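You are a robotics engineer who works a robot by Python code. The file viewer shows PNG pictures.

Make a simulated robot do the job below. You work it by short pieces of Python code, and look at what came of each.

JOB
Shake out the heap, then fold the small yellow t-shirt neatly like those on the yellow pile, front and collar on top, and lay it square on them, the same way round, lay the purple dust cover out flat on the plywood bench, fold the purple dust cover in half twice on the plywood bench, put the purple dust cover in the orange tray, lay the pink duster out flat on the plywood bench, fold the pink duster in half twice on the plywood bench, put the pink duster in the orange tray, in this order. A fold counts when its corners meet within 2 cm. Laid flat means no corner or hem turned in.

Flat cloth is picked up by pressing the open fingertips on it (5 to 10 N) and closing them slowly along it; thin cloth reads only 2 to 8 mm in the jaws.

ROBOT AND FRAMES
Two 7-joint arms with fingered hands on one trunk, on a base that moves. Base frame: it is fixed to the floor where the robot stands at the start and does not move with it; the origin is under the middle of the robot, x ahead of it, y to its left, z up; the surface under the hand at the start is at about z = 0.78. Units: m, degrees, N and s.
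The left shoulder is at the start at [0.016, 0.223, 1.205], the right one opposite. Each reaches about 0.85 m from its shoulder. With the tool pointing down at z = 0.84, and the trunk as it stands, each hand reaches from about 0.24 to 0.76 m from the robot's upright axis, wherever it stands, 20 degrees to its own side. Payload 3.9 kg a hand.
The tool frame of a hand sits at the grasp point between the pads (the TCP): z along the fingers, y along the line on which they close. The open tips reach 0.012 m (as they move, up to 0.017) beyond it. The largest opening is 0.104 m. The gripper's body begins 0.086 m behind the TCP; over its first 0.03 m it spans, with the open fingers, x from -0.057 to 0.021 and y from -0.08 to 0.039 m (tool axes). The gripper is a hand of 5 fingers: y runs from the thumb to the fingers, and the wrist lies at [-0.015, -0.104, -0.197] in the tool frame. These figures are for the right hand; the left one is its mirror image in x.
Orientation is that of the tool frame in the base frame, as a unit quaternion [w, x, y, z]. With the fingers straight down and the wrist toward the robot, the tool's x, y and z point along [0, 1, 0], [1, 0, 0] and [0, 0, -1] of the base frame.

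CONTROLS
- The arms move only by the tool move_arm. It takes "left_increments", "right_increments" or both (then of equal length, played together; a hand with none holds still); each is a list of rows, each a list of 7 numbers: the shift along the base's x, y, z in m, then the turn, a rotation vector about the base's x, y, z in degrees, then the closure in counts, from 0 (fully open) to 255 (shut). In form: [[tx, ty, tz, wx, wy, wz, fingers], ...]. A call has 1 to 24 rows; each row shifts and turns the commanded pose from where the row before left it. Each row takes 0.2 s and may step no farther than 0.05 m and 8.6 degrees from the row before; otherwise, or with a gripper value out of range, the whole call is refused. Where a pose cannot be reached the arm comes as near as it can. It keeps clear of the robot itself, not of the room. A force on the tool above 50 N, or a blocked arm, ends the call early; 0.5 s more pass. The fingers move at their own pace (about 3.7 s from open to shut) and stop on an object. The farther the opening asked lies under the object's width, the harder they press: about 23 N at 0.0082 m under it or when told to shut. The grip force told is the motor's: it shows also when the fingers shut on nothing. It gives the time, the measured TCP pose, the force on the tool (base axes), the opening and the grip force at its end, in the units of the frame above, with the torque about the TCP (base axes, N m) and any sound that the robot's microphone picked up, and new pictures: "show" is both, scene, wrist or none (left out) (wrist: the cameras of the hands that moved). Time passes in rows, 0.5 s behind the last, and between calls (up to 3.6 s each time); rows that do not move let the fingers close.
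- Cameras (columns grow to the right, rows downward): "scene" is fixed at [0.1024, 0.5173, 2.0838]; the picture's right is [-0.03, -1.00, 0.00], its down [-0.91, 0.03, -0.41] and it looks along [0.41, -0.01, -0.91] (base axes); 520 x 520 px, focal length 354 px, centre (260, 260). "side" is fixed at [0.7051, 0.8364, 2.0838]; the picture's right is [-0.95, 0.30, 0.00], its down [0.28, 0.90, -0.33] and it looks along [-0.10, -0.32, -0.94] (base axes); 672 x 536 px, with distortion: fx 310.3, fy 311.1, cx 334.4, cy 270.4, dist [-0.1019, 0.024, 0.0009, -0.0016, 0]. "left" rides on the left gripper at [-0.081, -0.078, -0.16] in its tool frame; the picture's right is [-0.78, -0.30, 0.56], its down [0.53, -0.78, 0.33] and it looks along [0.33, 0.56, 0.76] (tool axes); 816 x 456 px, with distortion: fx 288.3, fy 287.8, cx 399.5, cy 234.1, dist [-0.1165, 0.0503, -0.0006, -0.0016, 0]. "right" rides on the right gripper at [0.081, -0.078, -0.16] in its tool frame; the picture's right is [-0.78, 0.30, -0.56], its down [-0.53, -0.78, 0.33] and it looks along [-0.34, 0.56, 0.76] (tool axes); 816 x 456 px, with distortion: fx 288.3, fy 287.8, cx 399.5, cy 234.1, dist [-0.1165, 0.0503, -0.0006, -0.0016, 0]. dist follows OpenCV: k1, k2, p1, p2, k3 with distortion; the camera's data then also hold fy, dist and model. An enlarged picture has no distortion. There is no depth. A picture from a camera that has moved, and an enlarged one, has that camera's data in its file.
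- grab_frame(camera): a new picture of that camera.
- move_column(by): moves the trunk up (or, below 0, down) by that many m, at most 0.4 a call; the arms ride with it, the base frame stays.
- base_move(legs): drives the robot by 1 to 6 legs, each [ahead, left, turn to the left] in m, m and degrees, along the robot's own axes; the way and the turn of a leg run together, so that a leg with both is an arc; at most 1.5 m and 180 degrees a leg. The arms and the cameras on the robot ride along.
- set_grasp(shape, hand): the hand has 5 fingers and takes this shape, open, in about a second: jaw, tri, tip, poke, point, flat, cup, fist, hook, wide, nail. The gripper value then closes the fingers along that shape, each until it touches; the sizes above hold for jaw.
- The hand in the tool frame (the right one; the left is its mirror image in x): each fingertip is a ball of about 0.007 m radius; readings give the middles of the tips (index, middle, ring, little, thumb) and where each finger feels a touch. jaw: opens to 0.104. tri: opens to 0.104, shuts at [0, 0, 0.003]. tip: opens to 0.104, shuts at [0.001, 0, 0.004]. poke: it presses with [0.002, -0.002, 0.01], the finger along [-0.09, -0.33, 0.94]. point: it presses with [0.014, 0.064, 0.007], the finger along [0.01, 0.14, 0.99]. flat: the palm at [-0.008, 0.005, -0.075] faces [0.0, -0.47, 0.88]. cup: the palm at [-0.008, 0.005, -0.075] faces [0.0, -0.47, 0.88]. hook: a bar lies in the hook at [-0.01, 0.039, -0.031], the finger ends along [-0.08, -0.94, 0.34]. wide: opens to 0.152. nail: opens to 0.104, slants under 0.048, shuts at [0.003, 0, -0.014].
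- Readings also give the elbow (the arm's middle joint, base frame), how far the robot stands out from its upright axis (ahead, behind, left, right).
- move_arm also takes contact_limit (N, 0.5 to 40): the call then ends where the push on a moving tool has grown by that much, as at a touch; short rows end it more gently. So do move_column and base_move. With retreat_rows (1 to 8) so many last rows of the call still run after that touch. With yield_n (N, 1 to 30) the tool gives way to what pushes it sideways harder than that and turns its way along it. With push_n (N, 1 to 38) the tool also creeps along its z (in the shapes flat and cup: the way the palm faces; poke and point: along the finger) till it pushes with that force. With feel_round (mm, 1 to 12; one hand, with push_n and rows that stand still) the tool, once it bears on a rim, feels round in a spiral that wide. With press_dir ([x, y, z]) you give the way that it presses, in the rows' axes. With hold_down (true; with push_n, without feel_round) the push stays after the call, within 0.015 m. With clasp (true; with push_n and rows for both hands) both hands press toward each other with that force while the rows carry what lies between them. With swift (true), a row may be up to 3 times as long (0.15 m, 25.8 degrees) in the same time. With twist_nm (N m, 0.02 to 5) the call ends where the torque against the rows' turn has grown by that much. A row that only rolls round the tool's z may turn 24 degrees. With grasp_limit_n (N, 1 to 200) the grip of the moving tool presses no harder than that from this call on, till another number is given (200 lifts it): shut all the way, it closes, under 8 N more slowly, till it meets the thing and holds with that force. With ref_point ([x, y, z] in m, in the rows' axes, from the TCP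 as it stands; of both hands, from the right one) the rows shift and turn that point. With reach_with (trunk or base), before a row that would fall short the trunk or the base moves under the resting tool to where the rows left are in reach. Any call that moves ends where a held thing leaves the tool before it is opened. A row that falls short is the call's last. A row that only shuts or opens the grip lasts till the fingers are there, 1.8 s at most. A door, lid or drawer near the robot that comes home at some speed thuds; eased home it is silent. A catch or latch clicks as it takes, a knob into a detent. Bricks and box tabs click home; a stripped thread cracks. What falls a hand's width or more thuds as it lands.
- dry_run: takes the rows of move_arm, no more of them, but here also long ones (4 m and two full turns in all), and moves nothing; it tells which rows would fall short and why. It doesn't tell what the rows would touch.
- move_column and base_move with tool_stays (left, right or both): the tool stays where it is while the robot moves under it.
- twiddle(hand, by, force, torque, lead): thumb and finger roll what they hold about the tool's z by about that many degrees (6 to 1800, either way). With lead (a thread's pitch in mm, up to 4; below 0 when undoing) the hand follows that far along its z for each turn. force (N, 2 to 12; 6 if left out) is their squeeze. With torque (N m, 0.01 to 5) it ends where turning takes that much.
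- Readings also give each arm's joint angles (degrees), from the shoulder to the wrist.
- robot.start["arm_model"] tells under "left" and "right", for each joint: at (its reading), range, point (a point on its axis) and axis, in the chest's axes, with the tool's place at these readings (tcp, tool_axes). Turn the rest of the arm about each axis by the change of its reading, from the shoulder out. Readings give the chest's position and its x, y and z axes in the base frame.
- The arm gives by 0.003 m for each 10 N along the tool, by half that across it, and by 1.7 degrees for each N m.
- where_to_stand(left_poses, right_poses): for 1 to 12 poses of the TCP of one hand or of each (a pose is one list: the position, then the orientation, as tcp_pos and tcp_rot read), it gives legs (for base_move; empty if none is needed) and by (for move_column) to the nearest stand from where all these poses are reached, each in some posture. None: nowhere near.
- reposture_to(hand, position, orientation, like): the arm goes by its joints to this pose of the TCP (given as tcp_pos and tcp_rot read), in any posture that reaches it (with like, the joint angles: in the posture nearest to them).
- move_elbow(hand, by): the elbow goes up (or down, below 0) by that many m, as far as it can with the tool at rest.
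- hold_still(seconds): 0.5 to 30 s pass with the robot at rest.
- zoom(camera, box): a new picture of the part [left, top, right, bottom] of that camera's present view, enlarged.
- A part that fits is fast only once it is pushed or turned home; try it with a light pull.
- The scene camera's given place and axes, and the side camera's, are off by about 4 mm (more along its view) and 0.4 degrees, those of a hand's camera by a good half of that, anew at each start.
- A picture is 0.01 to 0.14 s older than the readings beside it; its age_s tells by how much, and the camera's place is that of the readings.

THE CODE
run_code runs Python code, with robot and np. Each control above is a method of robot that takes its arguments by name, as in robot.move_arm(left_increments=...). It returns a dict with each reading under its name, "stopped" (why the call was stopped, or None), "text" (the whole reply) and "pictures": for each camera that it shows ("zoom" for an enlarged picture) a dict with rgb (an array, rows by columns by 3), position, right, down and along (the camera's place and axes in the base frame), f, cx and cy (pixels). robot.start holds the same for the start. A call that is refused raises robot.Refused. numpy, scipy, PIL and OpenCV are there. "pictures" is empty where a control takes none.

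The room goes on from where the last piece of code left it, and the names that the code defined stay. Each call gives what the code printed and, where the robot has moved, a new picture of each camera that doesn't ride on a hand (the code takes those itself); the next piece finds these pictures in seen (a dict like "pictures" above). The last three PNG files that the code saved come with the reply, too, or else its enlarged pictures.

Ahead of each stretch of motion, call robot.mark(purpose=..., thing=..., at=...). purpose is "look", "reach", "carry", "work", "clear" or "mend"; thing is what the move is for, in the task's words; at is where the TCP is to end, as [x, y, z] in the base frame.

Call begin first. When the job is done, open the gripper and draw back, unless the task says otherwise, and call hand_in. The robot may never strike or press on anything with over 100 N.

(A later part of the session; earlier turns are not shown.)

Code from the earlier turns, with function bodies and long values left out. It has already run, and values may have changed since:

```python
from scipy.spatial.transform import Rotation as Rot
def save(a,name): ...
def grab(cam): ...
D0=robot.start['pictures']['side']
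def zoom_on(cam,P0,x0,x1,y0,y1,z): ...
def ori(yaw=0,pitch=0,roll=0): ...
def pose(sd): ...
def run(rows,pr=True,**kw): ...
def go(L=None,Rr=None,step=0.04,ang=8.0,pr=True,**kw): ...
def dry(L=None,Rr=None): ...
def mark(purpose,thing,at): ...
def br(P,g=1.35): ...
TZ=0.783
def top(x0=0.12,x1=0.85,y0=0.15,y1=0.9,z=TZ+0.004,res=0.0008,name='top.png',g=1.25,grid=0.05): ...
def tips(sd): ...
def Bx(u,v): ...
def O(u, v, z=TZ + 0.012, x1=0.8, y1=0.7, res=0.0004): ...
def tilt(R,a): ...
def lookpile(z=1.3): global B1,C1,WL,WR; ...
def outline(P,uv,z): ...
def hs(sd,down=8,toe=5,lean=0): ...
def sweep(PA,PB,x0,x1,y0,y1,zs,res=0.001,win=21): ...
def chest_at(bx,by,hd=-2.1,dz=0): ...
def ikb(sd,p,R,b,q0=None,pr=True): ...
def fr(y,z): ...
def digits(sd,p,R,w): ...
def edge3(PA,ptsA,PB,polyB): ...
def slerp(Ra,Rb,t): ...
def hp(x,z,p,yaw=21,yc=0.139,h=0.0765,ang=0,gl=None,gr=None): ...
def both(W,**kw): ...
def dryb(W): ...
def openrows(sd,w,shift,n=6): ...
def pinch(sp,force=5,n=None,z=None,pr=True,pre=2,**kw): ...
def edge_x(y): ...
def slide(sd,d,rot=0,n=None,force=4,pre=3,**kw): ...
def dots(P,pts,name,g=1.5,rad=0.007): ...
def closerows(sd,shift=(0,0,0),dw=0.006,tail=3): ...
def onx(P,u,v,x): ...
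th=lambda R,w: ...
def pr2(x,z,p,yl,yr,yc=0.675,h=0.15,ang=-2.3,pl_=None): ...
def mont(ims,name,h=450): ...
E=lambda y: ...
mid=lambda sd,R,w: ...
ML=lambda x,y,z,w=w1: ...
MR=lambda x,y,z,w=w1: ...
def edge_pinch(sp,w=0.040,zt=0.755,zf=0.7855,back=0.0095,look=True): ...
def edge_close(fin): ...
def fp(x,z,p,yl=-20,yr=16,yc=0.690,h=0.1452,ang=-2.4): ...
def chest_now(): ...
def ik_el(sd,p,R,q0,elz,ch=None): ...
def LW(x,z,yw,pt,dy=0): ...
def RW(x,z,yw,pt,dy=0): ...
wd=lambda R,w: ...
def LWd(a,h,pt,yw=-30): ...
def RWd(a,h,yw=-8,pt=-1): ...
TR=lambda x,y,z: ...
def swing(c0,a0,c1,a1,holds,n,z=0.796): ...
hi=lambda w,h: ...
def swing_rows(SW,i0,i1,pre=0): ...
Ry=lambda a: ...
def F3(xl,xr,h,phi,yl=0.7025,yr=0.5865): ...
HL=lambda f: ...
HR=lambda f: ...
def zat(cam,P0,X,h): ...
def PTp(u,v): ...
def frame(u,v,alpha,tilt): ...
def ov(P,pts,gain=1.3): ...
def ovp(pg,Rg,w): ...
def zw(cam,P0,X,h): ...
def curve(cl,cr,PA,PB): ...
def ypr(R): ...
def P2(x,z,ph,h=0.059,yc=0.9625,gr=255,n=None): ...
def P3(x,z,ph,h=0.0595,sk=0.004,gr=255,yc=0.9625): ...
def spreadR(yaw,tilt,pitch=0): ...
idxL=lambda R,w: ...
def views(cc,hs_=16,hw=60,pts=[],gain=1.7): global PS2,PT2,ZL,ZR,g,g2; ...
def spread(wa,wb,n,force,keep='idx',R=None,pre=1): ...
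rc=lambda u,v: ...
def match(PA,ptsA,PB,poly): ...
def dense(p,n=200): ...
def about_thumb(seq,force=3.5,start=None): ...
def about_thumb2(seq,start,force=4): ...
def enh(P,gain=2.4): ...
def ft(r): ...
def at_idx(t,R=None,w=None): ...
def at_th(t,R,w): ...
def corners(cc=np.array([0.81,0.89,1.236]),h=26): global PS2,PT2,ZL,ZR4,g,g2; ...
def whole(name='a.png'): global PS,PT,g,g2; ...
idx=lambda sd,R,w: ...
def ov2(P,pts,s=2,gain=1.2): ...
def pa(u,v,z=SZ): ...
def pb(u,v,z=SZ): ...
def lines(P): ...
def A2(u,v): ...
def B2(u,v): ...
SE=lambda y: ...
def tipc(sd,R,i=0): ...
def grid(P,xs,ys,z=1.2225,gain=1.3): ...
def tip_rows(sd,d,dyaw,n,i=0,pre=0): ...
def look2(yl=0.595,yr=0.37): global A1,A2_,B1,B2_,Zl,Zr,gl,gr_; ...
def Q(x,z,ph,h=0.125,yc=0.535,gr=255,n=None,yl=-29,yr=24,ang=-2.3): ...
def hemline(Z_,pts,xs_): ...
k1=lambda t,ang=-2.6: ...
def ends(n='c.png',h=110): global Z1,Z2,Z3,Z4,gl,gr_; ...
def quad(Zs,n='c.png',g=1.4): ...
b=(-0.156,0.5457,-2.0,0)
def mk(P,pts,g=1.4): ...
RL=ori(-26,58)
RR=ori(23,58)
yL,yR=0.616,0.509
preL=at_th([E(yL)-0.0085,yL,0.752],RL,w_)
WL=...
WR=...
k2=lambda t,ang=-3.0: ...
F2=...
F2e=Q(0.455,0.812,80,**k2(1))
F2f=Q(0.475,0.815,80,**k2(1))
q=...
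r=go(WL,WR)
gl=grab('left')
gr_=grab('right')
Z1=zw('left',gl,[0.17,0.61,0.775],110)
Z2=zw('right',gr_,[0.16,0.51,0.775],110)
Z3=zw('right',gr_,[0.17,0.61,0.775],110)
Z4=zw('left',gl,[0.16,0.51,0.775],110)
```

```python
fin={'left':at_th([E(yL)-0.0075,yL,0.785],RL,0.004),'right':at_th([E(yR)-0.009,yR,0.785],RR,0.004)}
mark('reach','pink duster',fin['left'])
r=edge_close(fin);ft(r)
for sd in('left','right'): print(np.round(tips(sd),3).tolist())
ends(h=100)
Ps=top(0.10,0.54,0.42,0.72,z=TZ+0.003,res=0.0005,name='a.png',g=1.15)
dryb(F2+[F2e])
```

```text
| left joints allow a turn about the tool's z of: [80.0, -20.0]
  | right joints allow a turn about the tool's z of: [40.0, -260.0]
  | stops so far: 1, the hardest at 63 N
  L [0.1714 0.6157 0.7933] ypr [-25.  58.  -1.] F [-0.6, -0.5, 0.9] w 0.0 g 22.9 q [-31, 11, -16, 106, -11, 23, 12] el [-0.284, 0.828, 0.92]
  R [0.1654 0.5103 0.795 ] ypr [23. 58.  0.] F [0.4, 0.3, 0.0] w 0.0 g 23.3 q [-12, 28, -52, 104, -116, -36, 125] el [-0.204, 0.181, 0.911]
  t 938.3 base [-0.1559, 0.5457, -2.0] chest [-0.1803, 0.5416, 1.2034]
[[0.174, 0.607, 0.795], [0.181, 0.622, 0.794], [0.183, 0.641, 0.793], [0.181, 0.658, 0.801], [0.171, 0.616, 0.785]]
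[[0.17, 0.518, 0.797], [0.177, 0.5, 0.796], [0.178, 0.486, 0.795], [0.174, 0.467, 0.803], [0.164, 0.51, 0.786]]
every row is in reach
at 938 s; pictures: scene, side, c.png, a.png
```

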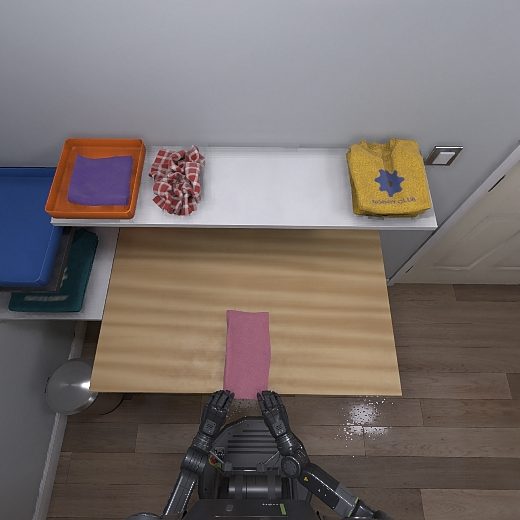

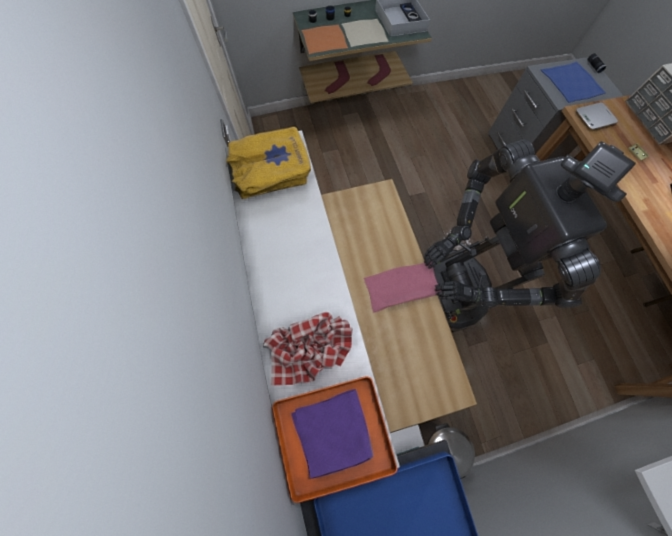

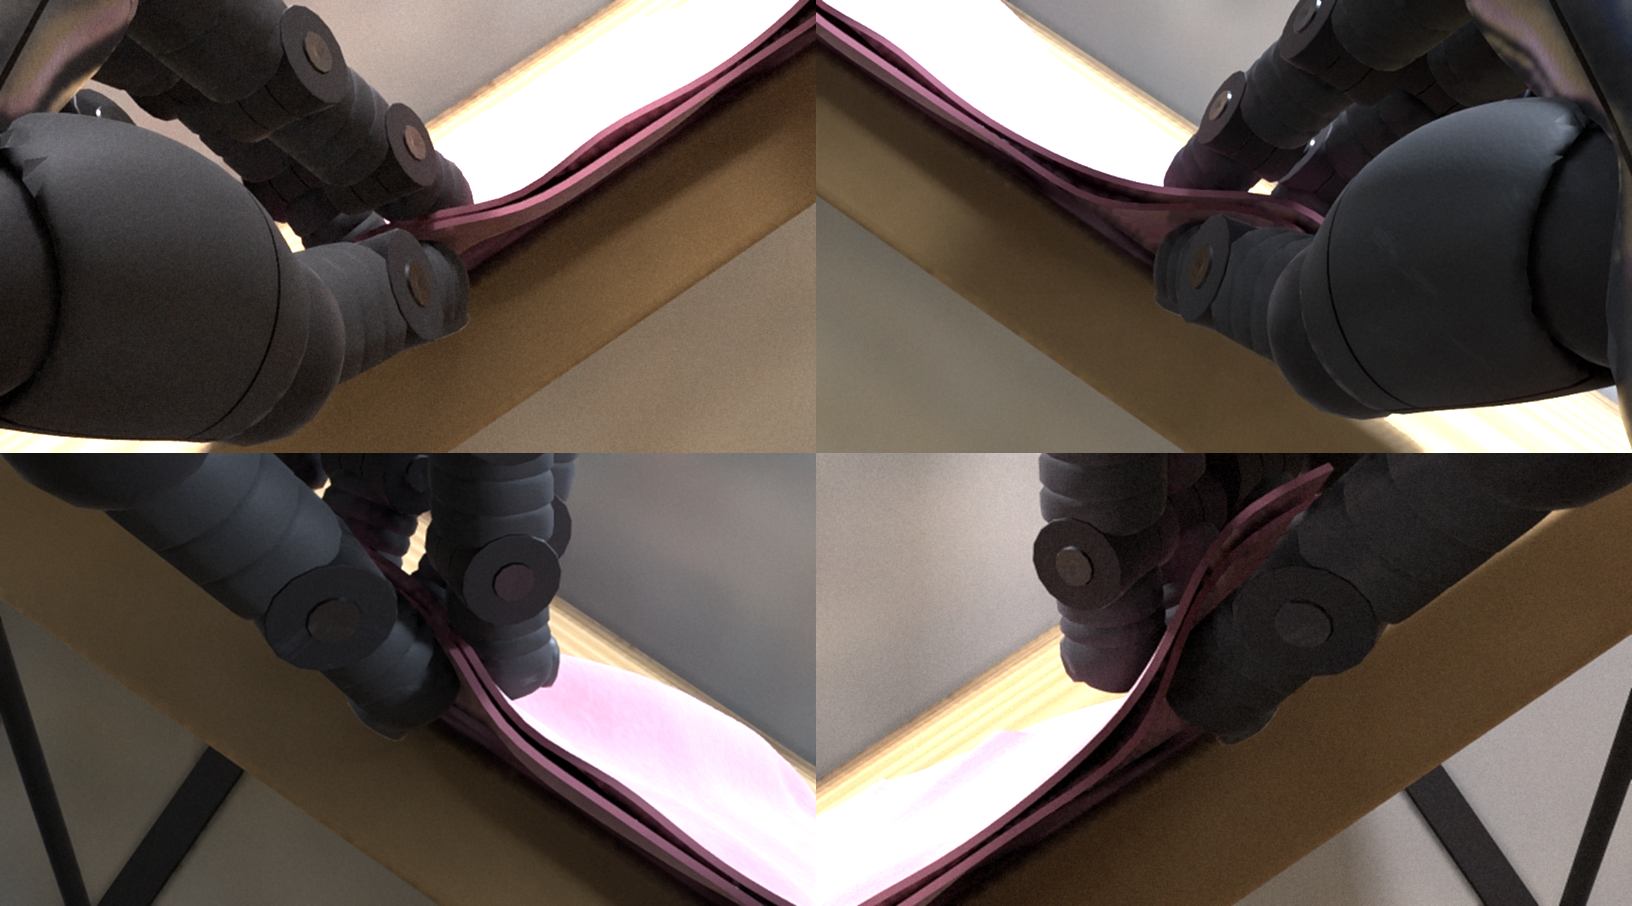

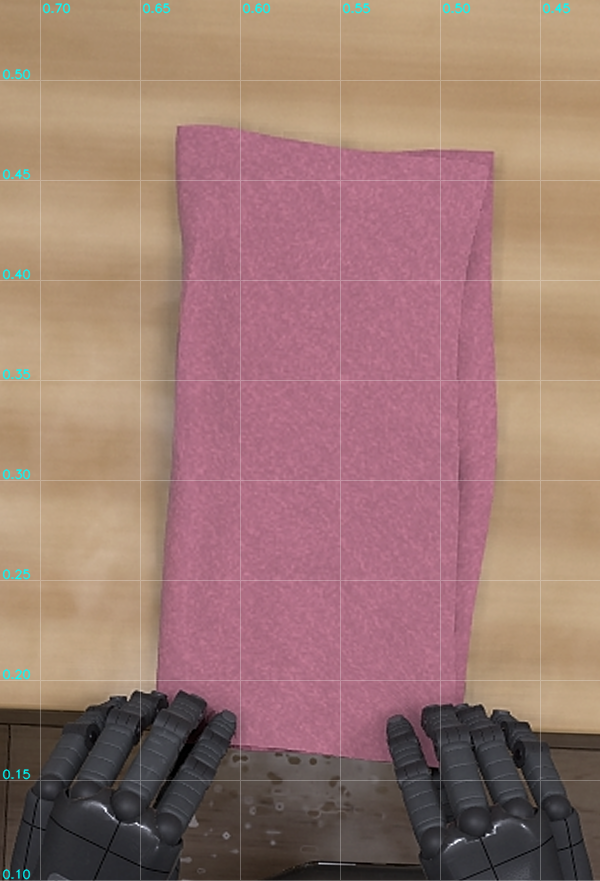

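```python
RLn=ori(-25,58,-1);RRn=ori(23,58)
def Q2(x,z,ph,t,gr=255,dl=-5.0,yc1=0.5518,h=0.0528,n=None):
    a0_=np.radians(-2.3);e0=np.array([-np.sin(a0_),np.cos(a0_),0])
    M=Rot.from_euler('z',dl*t,degrees=True).as_matrix()@Rot.from_rotvec(e0*np.radians(ph)).as_matrix()
    a=np.radians(-3.3+(2.0+dl)*t);e=np.array([-np.sin(a),np.cos(a),0]);c=np.array([x,0.563+(yc1-0.563)*t,z])
    L=(c+e*h,M@RLn,gr);R=(c-e*h,M@RRn,gr)
    return (L+(n,),R+(n,)) if n else (L,R)
print(np.round(Ry(30),2).tolist(),np.round(Rot.from_rotvec([0,np.radians(30),0]).as_matrix(),2).tolist())
F2=[Q2(0.19,0.822,8,0.05),Q2(0.24,0.872,28,0.2),Q2(0.292,0.917,48,0.4),Q2(0.318,0.928,56,0.55),Q2(0.354,0.898,66,0.7),Q2(0.387,0.866,74,0.9),Q2(0.415,0.84,78,1)]
dryb(F2+[Q2(0.45,0.812,79,1),Q2(0.468,0.815,79,1)])
mark('work','pink duster',F2[-1][0][0])
r=both(F2,step=0.018,ang=4.5)
Ps=top(0.26,0.54,0.42,0.70,z=TZ+0.003,res=0.0004,name='a.png',g=1.15)
gl=grab('left');gr_=grab('right')
mont([br(gl,1.3),br(gr_,1.3)],'c.png',h=456)
Pb=zoom_on('side',D0,0.28,0.50,0.45,0.66,TZ);save(br(Pb,1.3),'b.png')
```

```text
[[0.87, 0.0, 0.5], [0.0, 1.0, 0.0], [-0.5, 0.0, 0.87]] [[0.87, 0.0, 0.5], [0.0, 1.0, 0.0], [-0.5, 0.0, 0.87]]
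every row is in reach
  | left joints allow a turn about the tool's z of: [40.0, -80.0]
  | right joints allow a turn about the tool's z of: [70.0, -60.0]
  | stops so far: 1, the hardest at 63 N
  L [0.4211 0.6042 0.8402] ypr [-20. -17. -24.] F [0.0, -0.4, -0.1] w 0.0 g 10.3 q [49, 11, -29, 61, 48, -79, 13] el [0.122, 0.808, 0.999]
  R [0.4104 0.5002 0.8392] ypr [  6. -17.  26.] F [0.1, 0.2, -0.5] w 0.0 g 22.7 q [50, 12, -44, 67, 49, -70, 36] el [0.105, 0.252, 1.002]
  t 944.5 base [-0.1559, 0.5457, -2.0] chest [-0.1753, 0.5417, 1.2041]
at 945 s; pictures: scene, side, a.png, c.png, b.png
```

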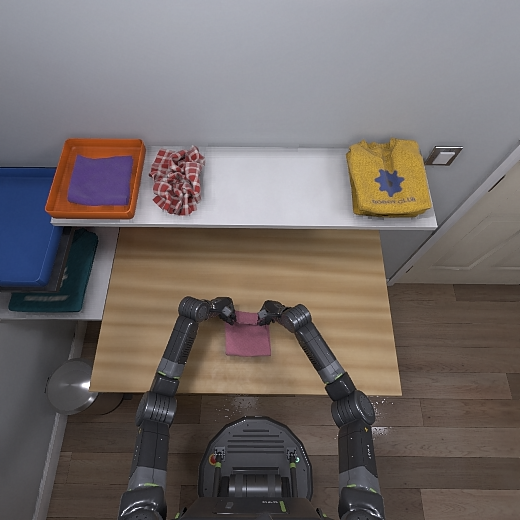

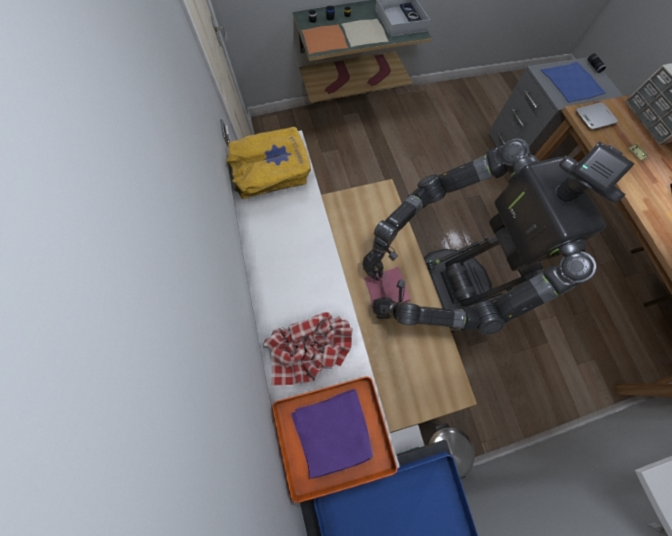

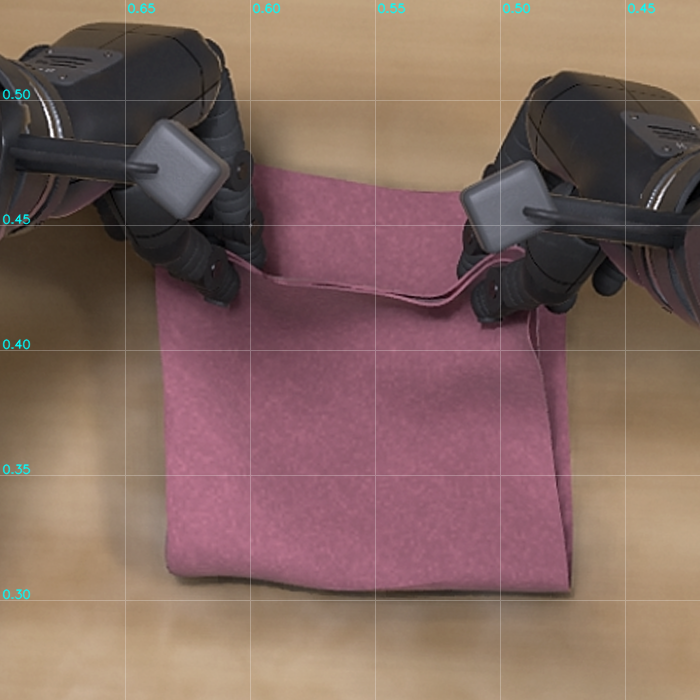

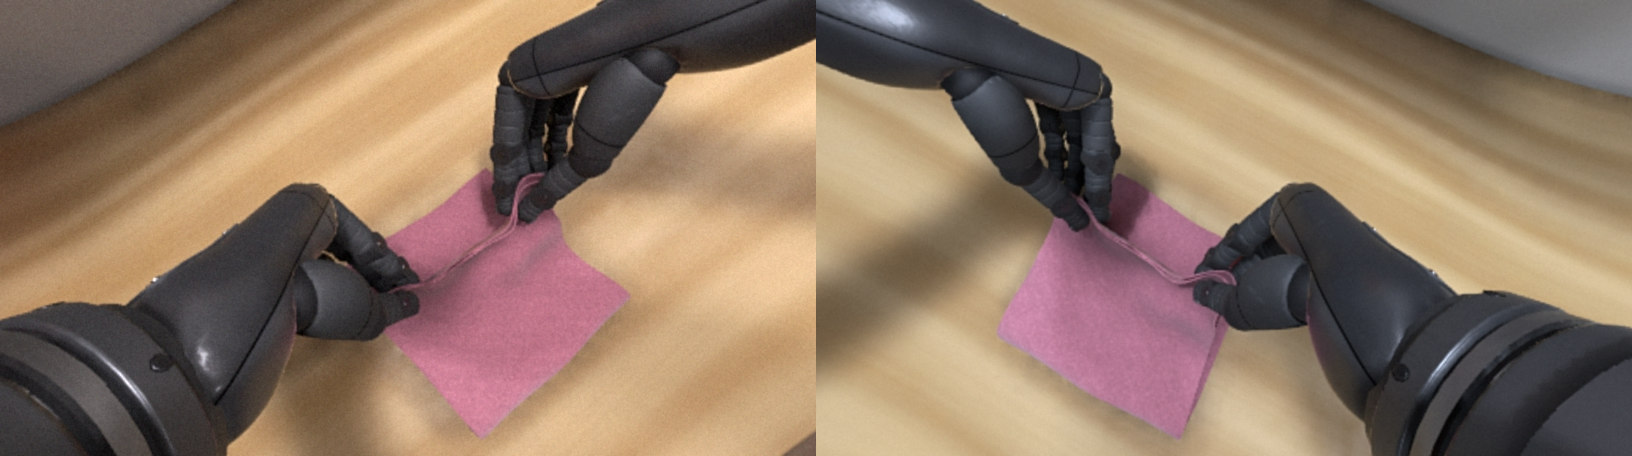

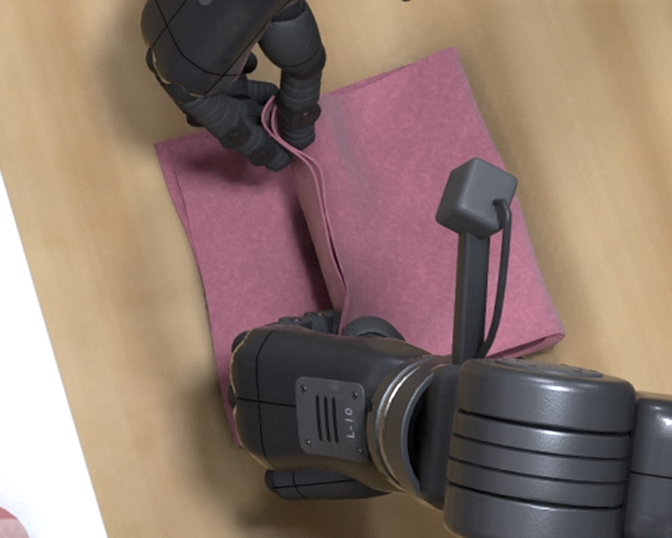

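```python
F2e=[Q2(0.434,0.826,79,1,dl=-6.2),Q2(0.445,0.814,79,1,dl=-7.2)]
mark('work','pink duster',F2e[-1][0][0])
r=both(F2e,step=0.008,ang=4.5);ft(r)
for sd in('left','right'): print(np.round(tips(sd),3).tolist())
Ps=top(0.26,0.54,0.42,0.70,z=TZ+0.003,res=0.0004,name='a.png',g=1.15)
ends(h=130)
Pb=zoom_on('side',D0,0.28,0.50,0.45,0.66,TZ);save(br(Pb,1.3),'b.png')
```

```text
| left joints allow a turn about the tool's z of: [20.0, -50.0]
  | right joints allow a turn about the tool's z of: [60.0, -40.0]
  | stops so far: 1, the hardest at 63 N
  L [0.4523 0.604  0.814 ] ypr [-22. -19. -25.] F [-0.4, -0.8, 0.0] w 0.0 g 10.7 q [57, 6, -29, 38, 50, -72, 0] el [0.15, 0.776, 1.034]
  R [0.437  0.4996 0.8142] ypr [  4. -18.  26.] F [0.0, 0.5, 0.1] w 0.0 g 23.2 q [53, 8, -43, 54, 50, -66, 31] el [0.118, 0.276, 1.012]
  t 946.5 base [-0.1559, 0.5457, -2.0] chest [-0.1748, 0.5417, 1.2041]
[[0.453, 0.595, 0.811], [0.457, 0.61, 0.803], [0.457, 0.629, 0.803], [0.469, 0.645, 0.807], [0.443, 0.606, 0.814]]
[[0.444, 0.507, 0.81], [0.434, 0.49, 0.803], [0.436, 0.475, 0.801], [0.439, 0.456, 0.806], [0.433, 0.502, 0.813]]
at 948 s; pictures: scene, side, a.png, c.png, b.png
```

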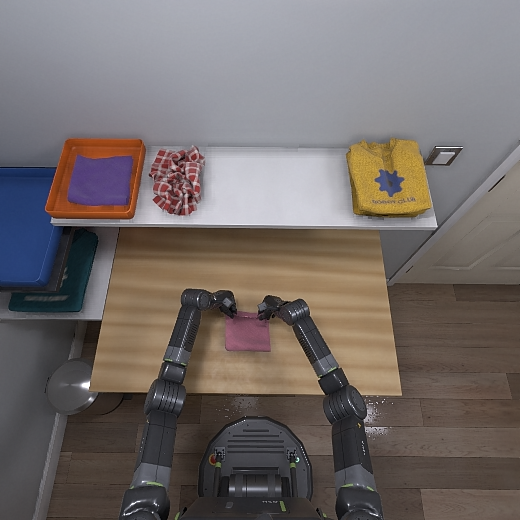

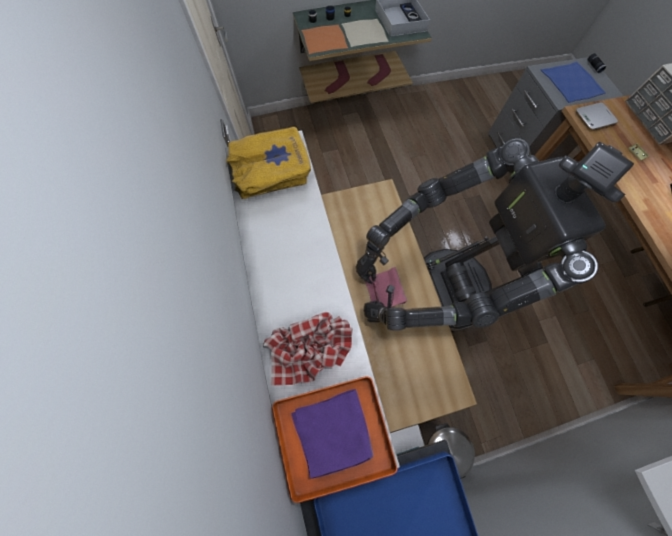

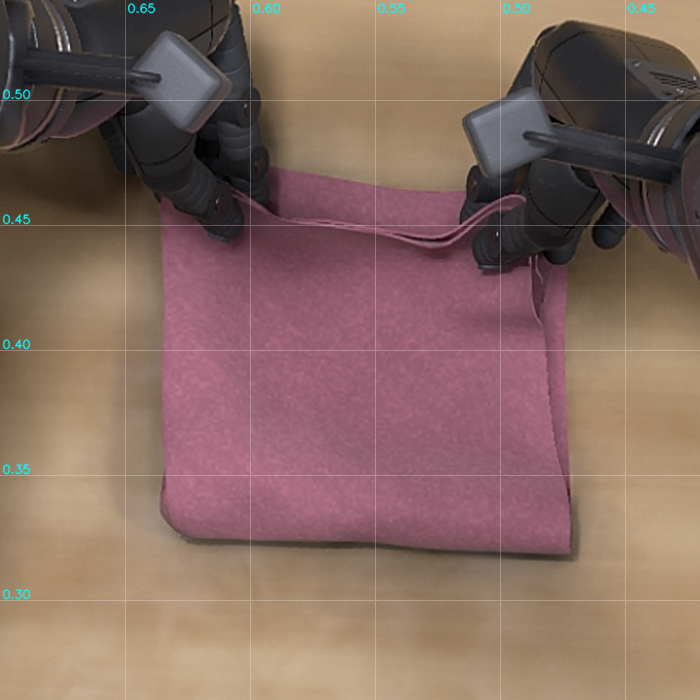

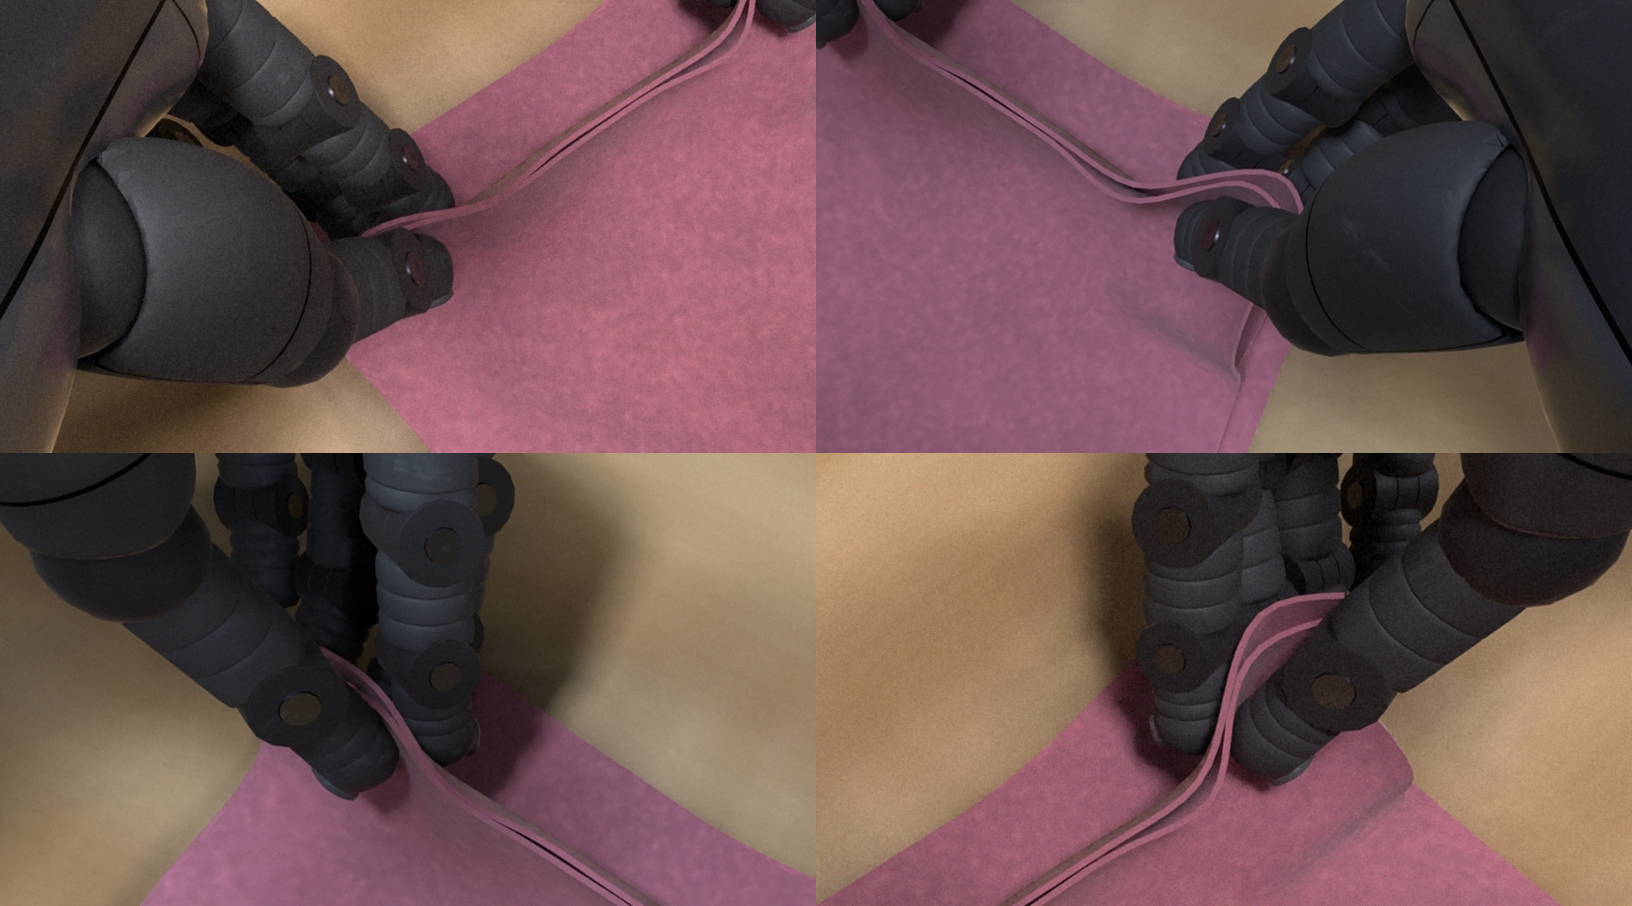

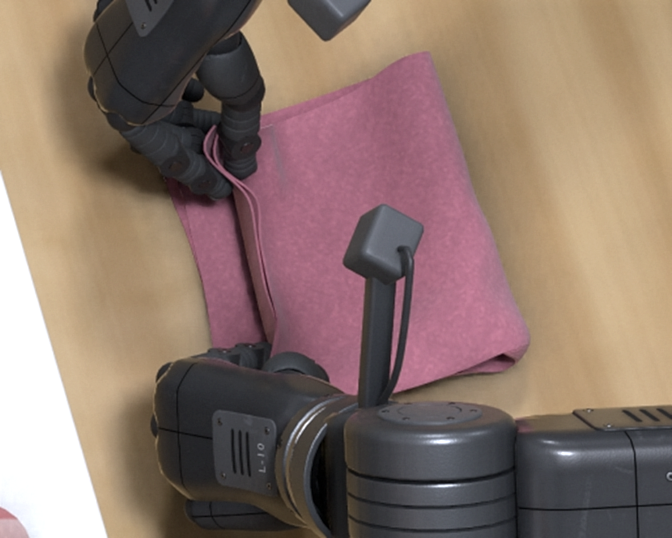

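```python
mark('work','pink duster',pose('right')[0]+[-0.012,0,0])
r=run({'right_increments':[[-0.005,0,0.001,0,0,0,255]]*2+[[-0.002,0,-0.002,0,0,0,255]]});ft(r)
Ps=top(0.26,0.54,0.42,0.70,z=TZ+0.003,res=0.0004,name='a.png',g=1.15)
ends(h=130)
Pb=zoom_on('side',D0,0.28,0.50,0.45,0.66,TZ);save(br(Pb,1.3),'b.png')
```

```text
| right joints allow a turn about the tool's z of: [60.0, -50.0]
  | stops so far: 1, the hardest at 63 N
  L [0.4522 0.6033 0.8139] ypr [-22. -19. -25.] F [-0.6, -2.3, 0.0] w 0.0 g 20.5 q [57, 6, -29, 38, 50, -72, 0] el [0.15, 0.776, 1.034]
  R [0.425  0.499  0.8144] ypr [  4. -18.  26.] F [0.8, 2.0, 0.0] w 0.0 g 23.1 q [51, 10, -43, 59, 49, -67, 34] el [0.11, 0.267, 1.004]
  t 948.9 base [-0.1559, 0.5457, -2.0] chest [-0.1749, 0.5416, 1.2041]
at 950 s; pictures: scene, side, a.png, c.png, b.png
```

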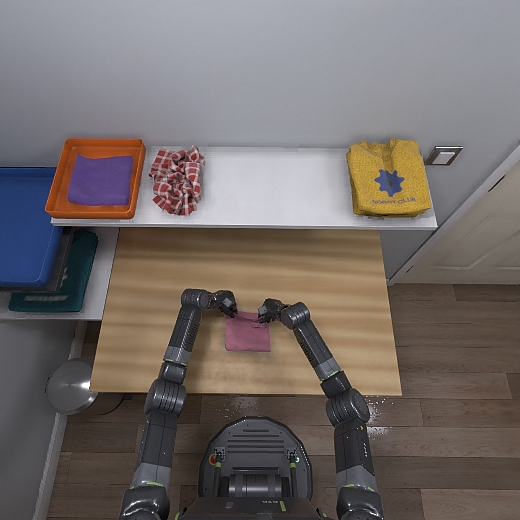

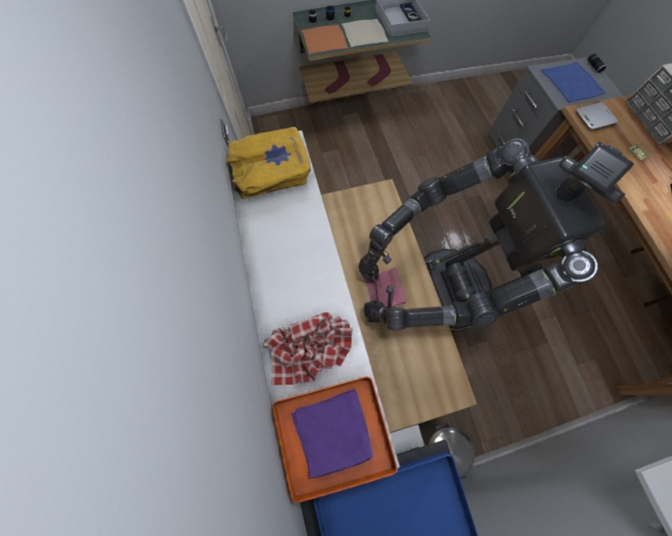

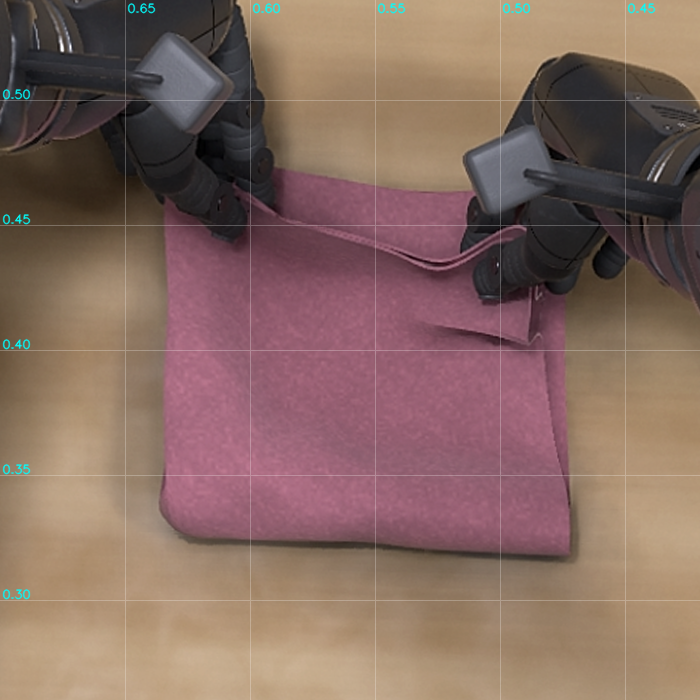

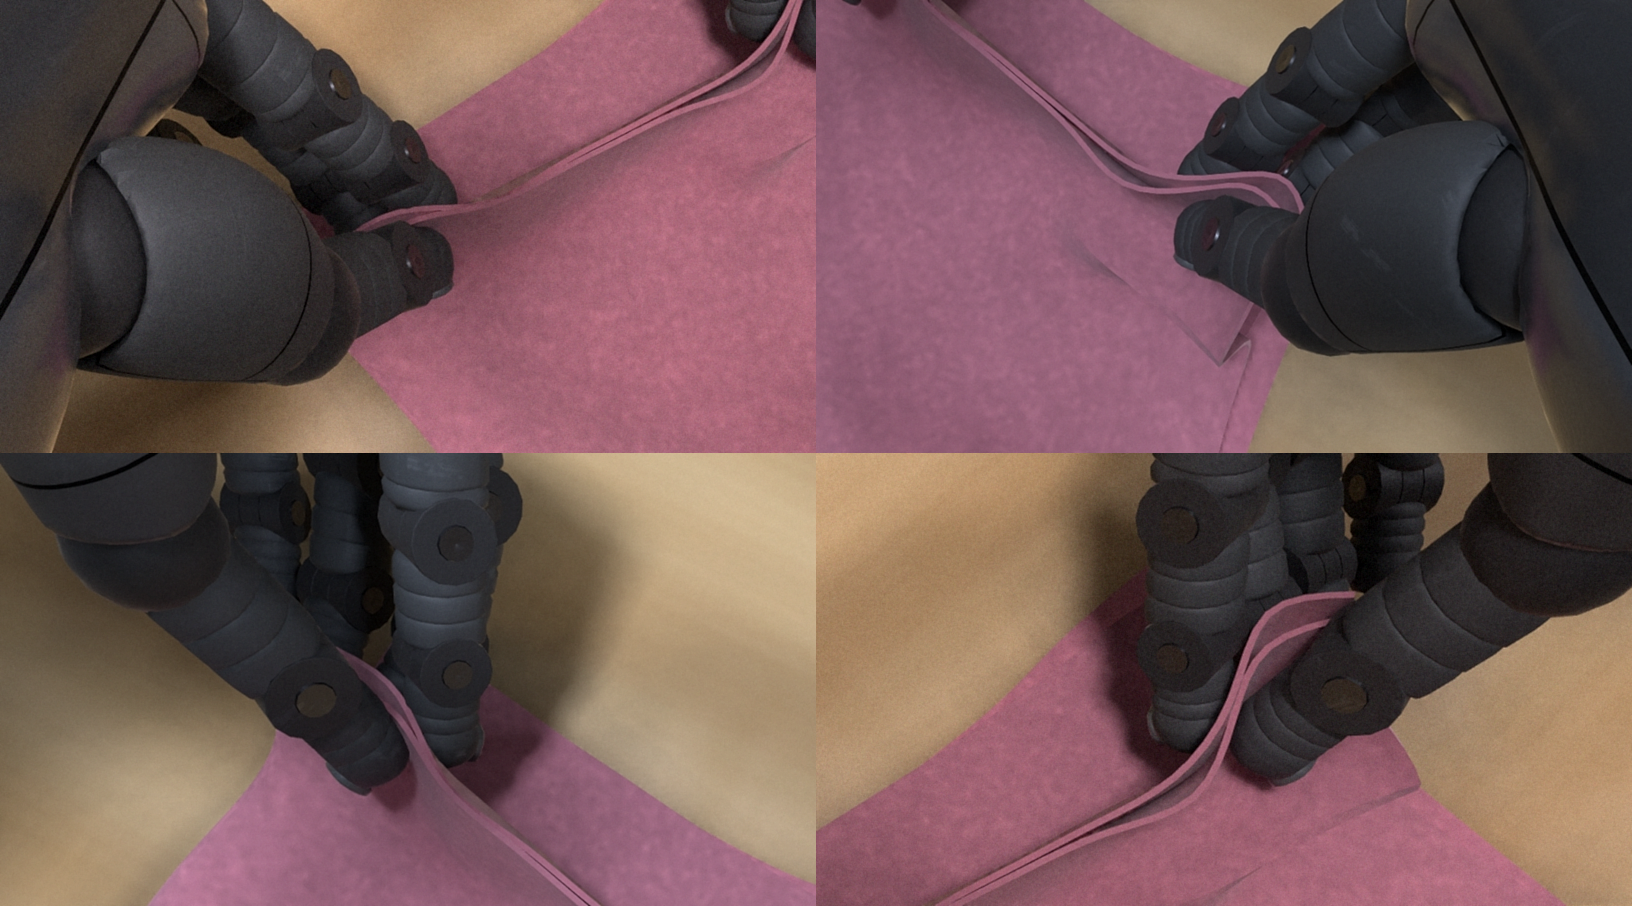

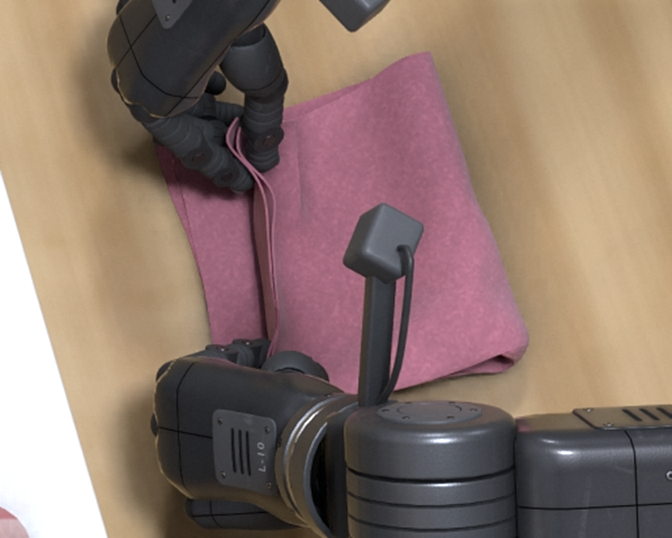

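```python
F3=[Q2(0.428,0.83,78,1,dl=-11,h=0.0525),Q2(0.405,0.85,75,1,dl=-10,h=0.0525),Q2(0.38,0.87,72,1,dl=-10,h=0.0525)]
F4=[Q2(0.408,0.843,77,1,dl=-10.5,h=0.0525),Q2(0.425,0.828,78,1,dl=-11,h=0.0525)]
dryb(F3+F4)
mark('mend','pink duster',F3[-1][0][0])
r=both(F3,step=0.012,ang=4.5,pr=False)
Ps=top(0.26,0.54,0.42,0.70,z=TZ+0.003,res=0.0004,name='b.png',g=1.15)
mark('work','pink duster',F4[-1][0][0])
r=both(F4,step=0.012,ang=4.5)
Ps=top(0.26,0.54,0.42,0.70,z=TZ+0.003,res=0.0004,name='a.png',g=1.15)
ends(h=130)
```

```text
every row is in reach
  | left joints allow a turn about the tool's z of: [30.0, -70.0]
  | right joints allow a turn about the tool's z of: [70.0, -70.0]
  | stops so far: 1, the hardest at 63 N
  L [0.4366 0.6035 0.8281] ypr [-26. -17. -24.] F [0.0, -0.5, 0.2] w 0.0 g 10.9 q [54, 8, -29, 47, 50, -77, 0] el [0.141, 0.789, 1.02]
  R [0.4134 0.5012 0.8278] ypr [  1. -17.  26.] F [-0.1, 0.0, -0.7] w 0.0 g 22.9 q [48, 12, -43, 68, 44, -69, 42] el [0.098, 0.254, 0.992]
  t 953.8 base [-0.1559, 0.5457, -2.0] chest [-0.1753, 0.5417, 1.2041]
at 954 s; pictures: scene, side, b.png, a.png, c.png
```

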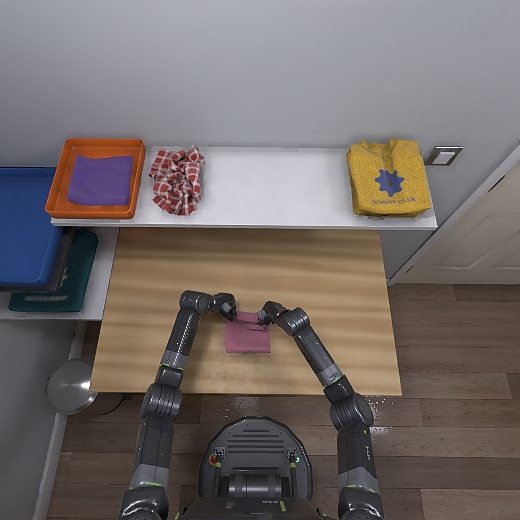

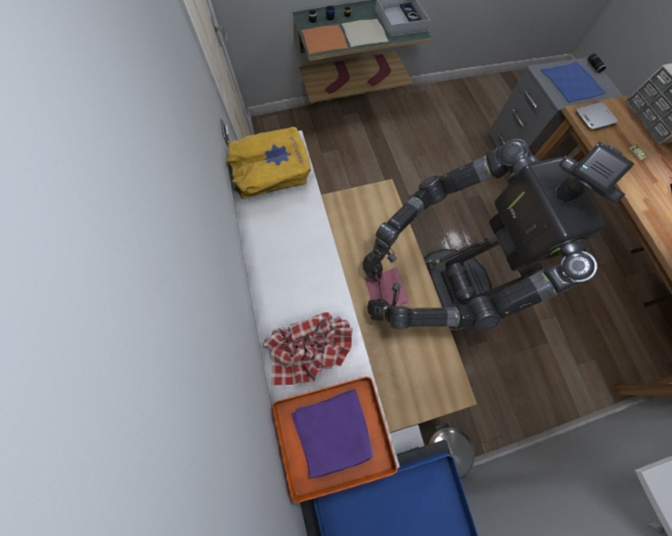

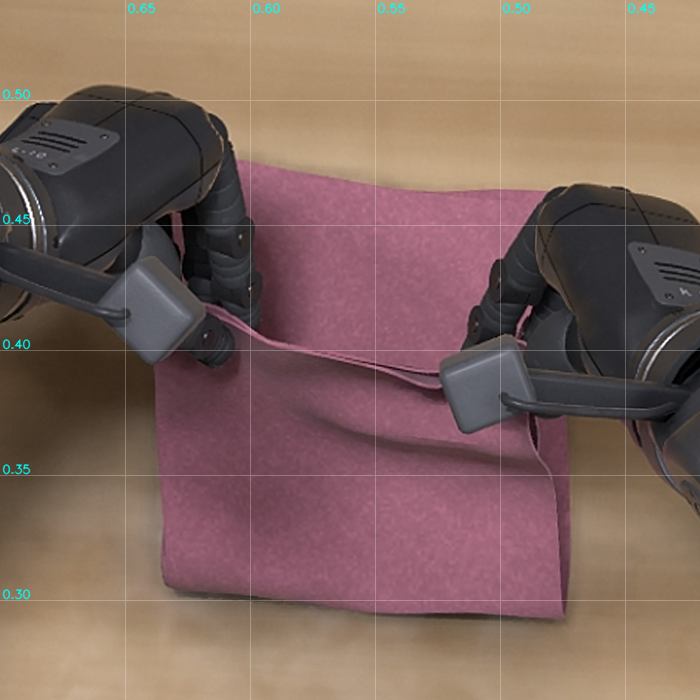

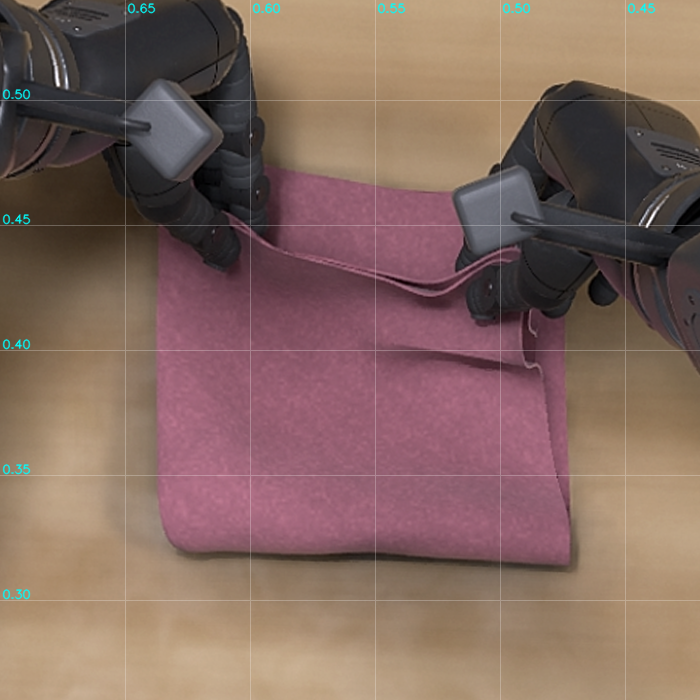

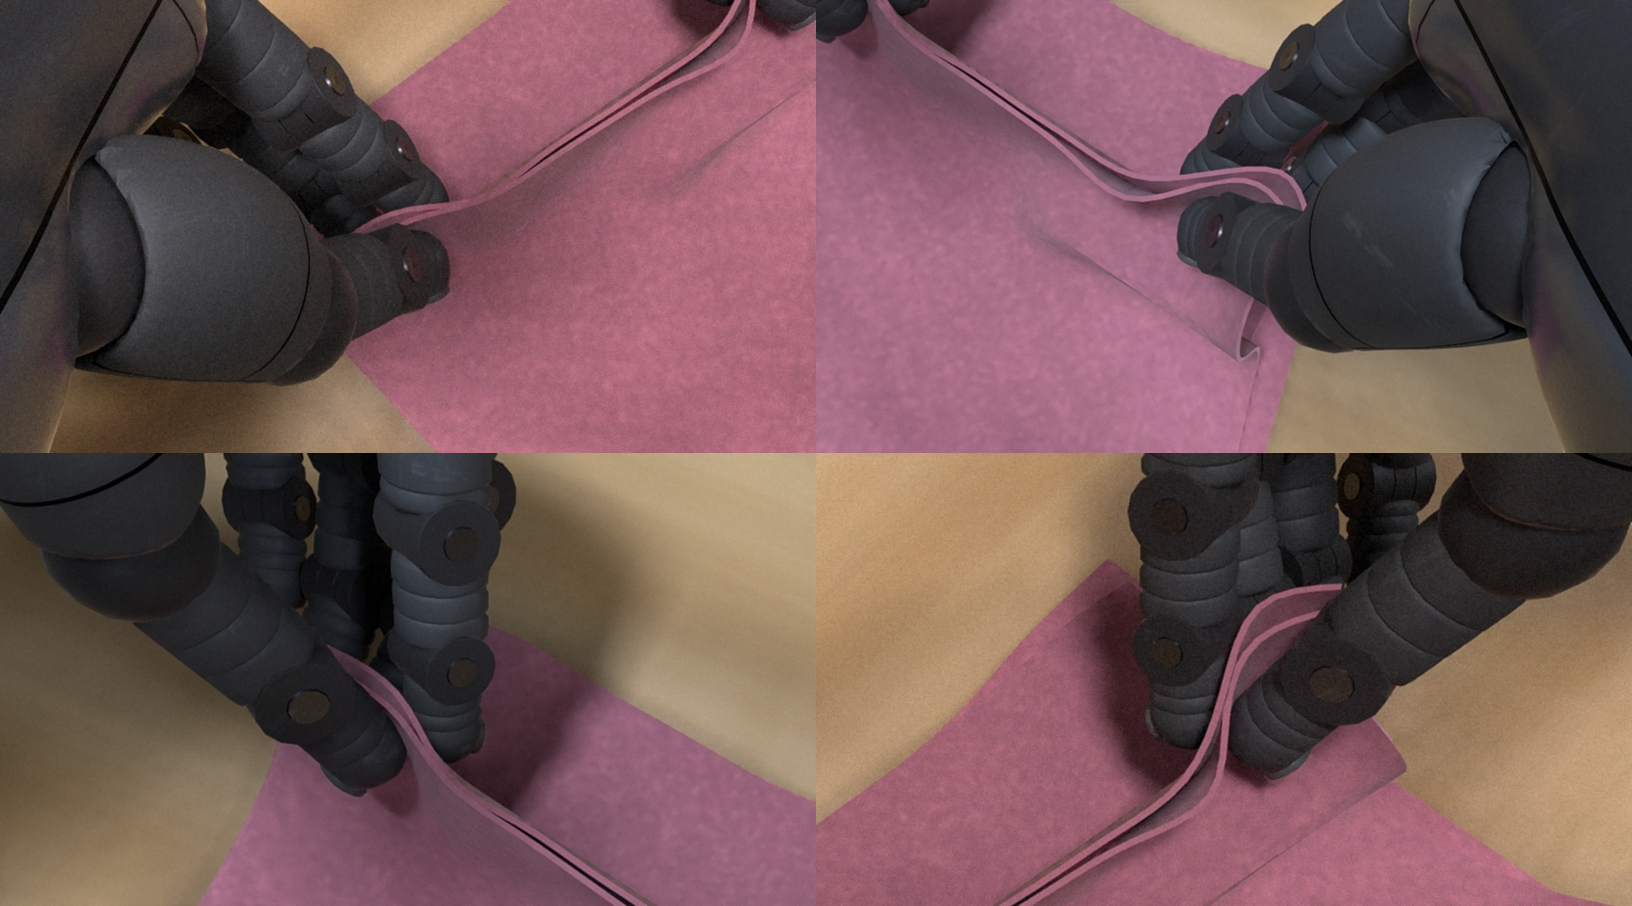

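```python
F5=[Q2(0.4295,0.821,79,1,dl=-8,h=0.0525,yc1=0.549),Q2(0.433,0.814,79,1,dl=-6,h=0.0525,yc1=0.547)]
mark('work','pink duster',F5[-1][0][0])
r=both(F5,step=0.006,ang=3);ft(r)
for sd in('left','right'): print(np.round(tips(sd),3).tolist())
Ps=top(0.26,0.54,0.42,0.70,z=TZ+0.003,res=0.0004,name='a.png',g=1.15)
ends(h=130)
Pb=zoom_on('side',D0,0.28,0.50,0.45,0.66,TZ);save(br(Pb,1.3),'b.png')
```

```text
| left joints allow a turn about the tool's z of: [30.0, -60.0]
  | right joints allow a turn about the tool's z of: [60.0, -50.0]
  | stops so far: 1, the hardest at 63 N
  L [0.4398 0.5987 0.8141] ypr [-21. -18. -25.] F [0.1, -0.1, 0.2] w 0.0 g 10.1 q [53, 7, -28, 46, 48, -74, 5] el [0.138, 0.784, 1.016]
  R [0.4271 0.4952 0.8148] ypr [  5. -18.  26.] F [-0.3, -0.2, -0.3] w 0.0 g 22.8 q [51, 10, -42, 58, 50, -67, 31] el [0.111, 0.267, 1.005]
  t 955.5 base [-0.1559, 0.5457, -2.0] chest [-0.1749, 0.5417, 1.2041]
[[0.441, 0.59, 0.81], [0.444, 0.606, 0.804], [0.444, 0.624, 0.803], [0.455, 0.64, 0.807], [0.431, 0.602, 0.813]]
[[0.434, 0.505, 0.81], [0.425, 0.485, 0.804], [0.426, 0.471, 0.802], [0.43, 0.451, 0.806], [0.423, 0.497, 0.814]]
at 957 s; pictures: scene, side, a.png, c.png, b.png
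```

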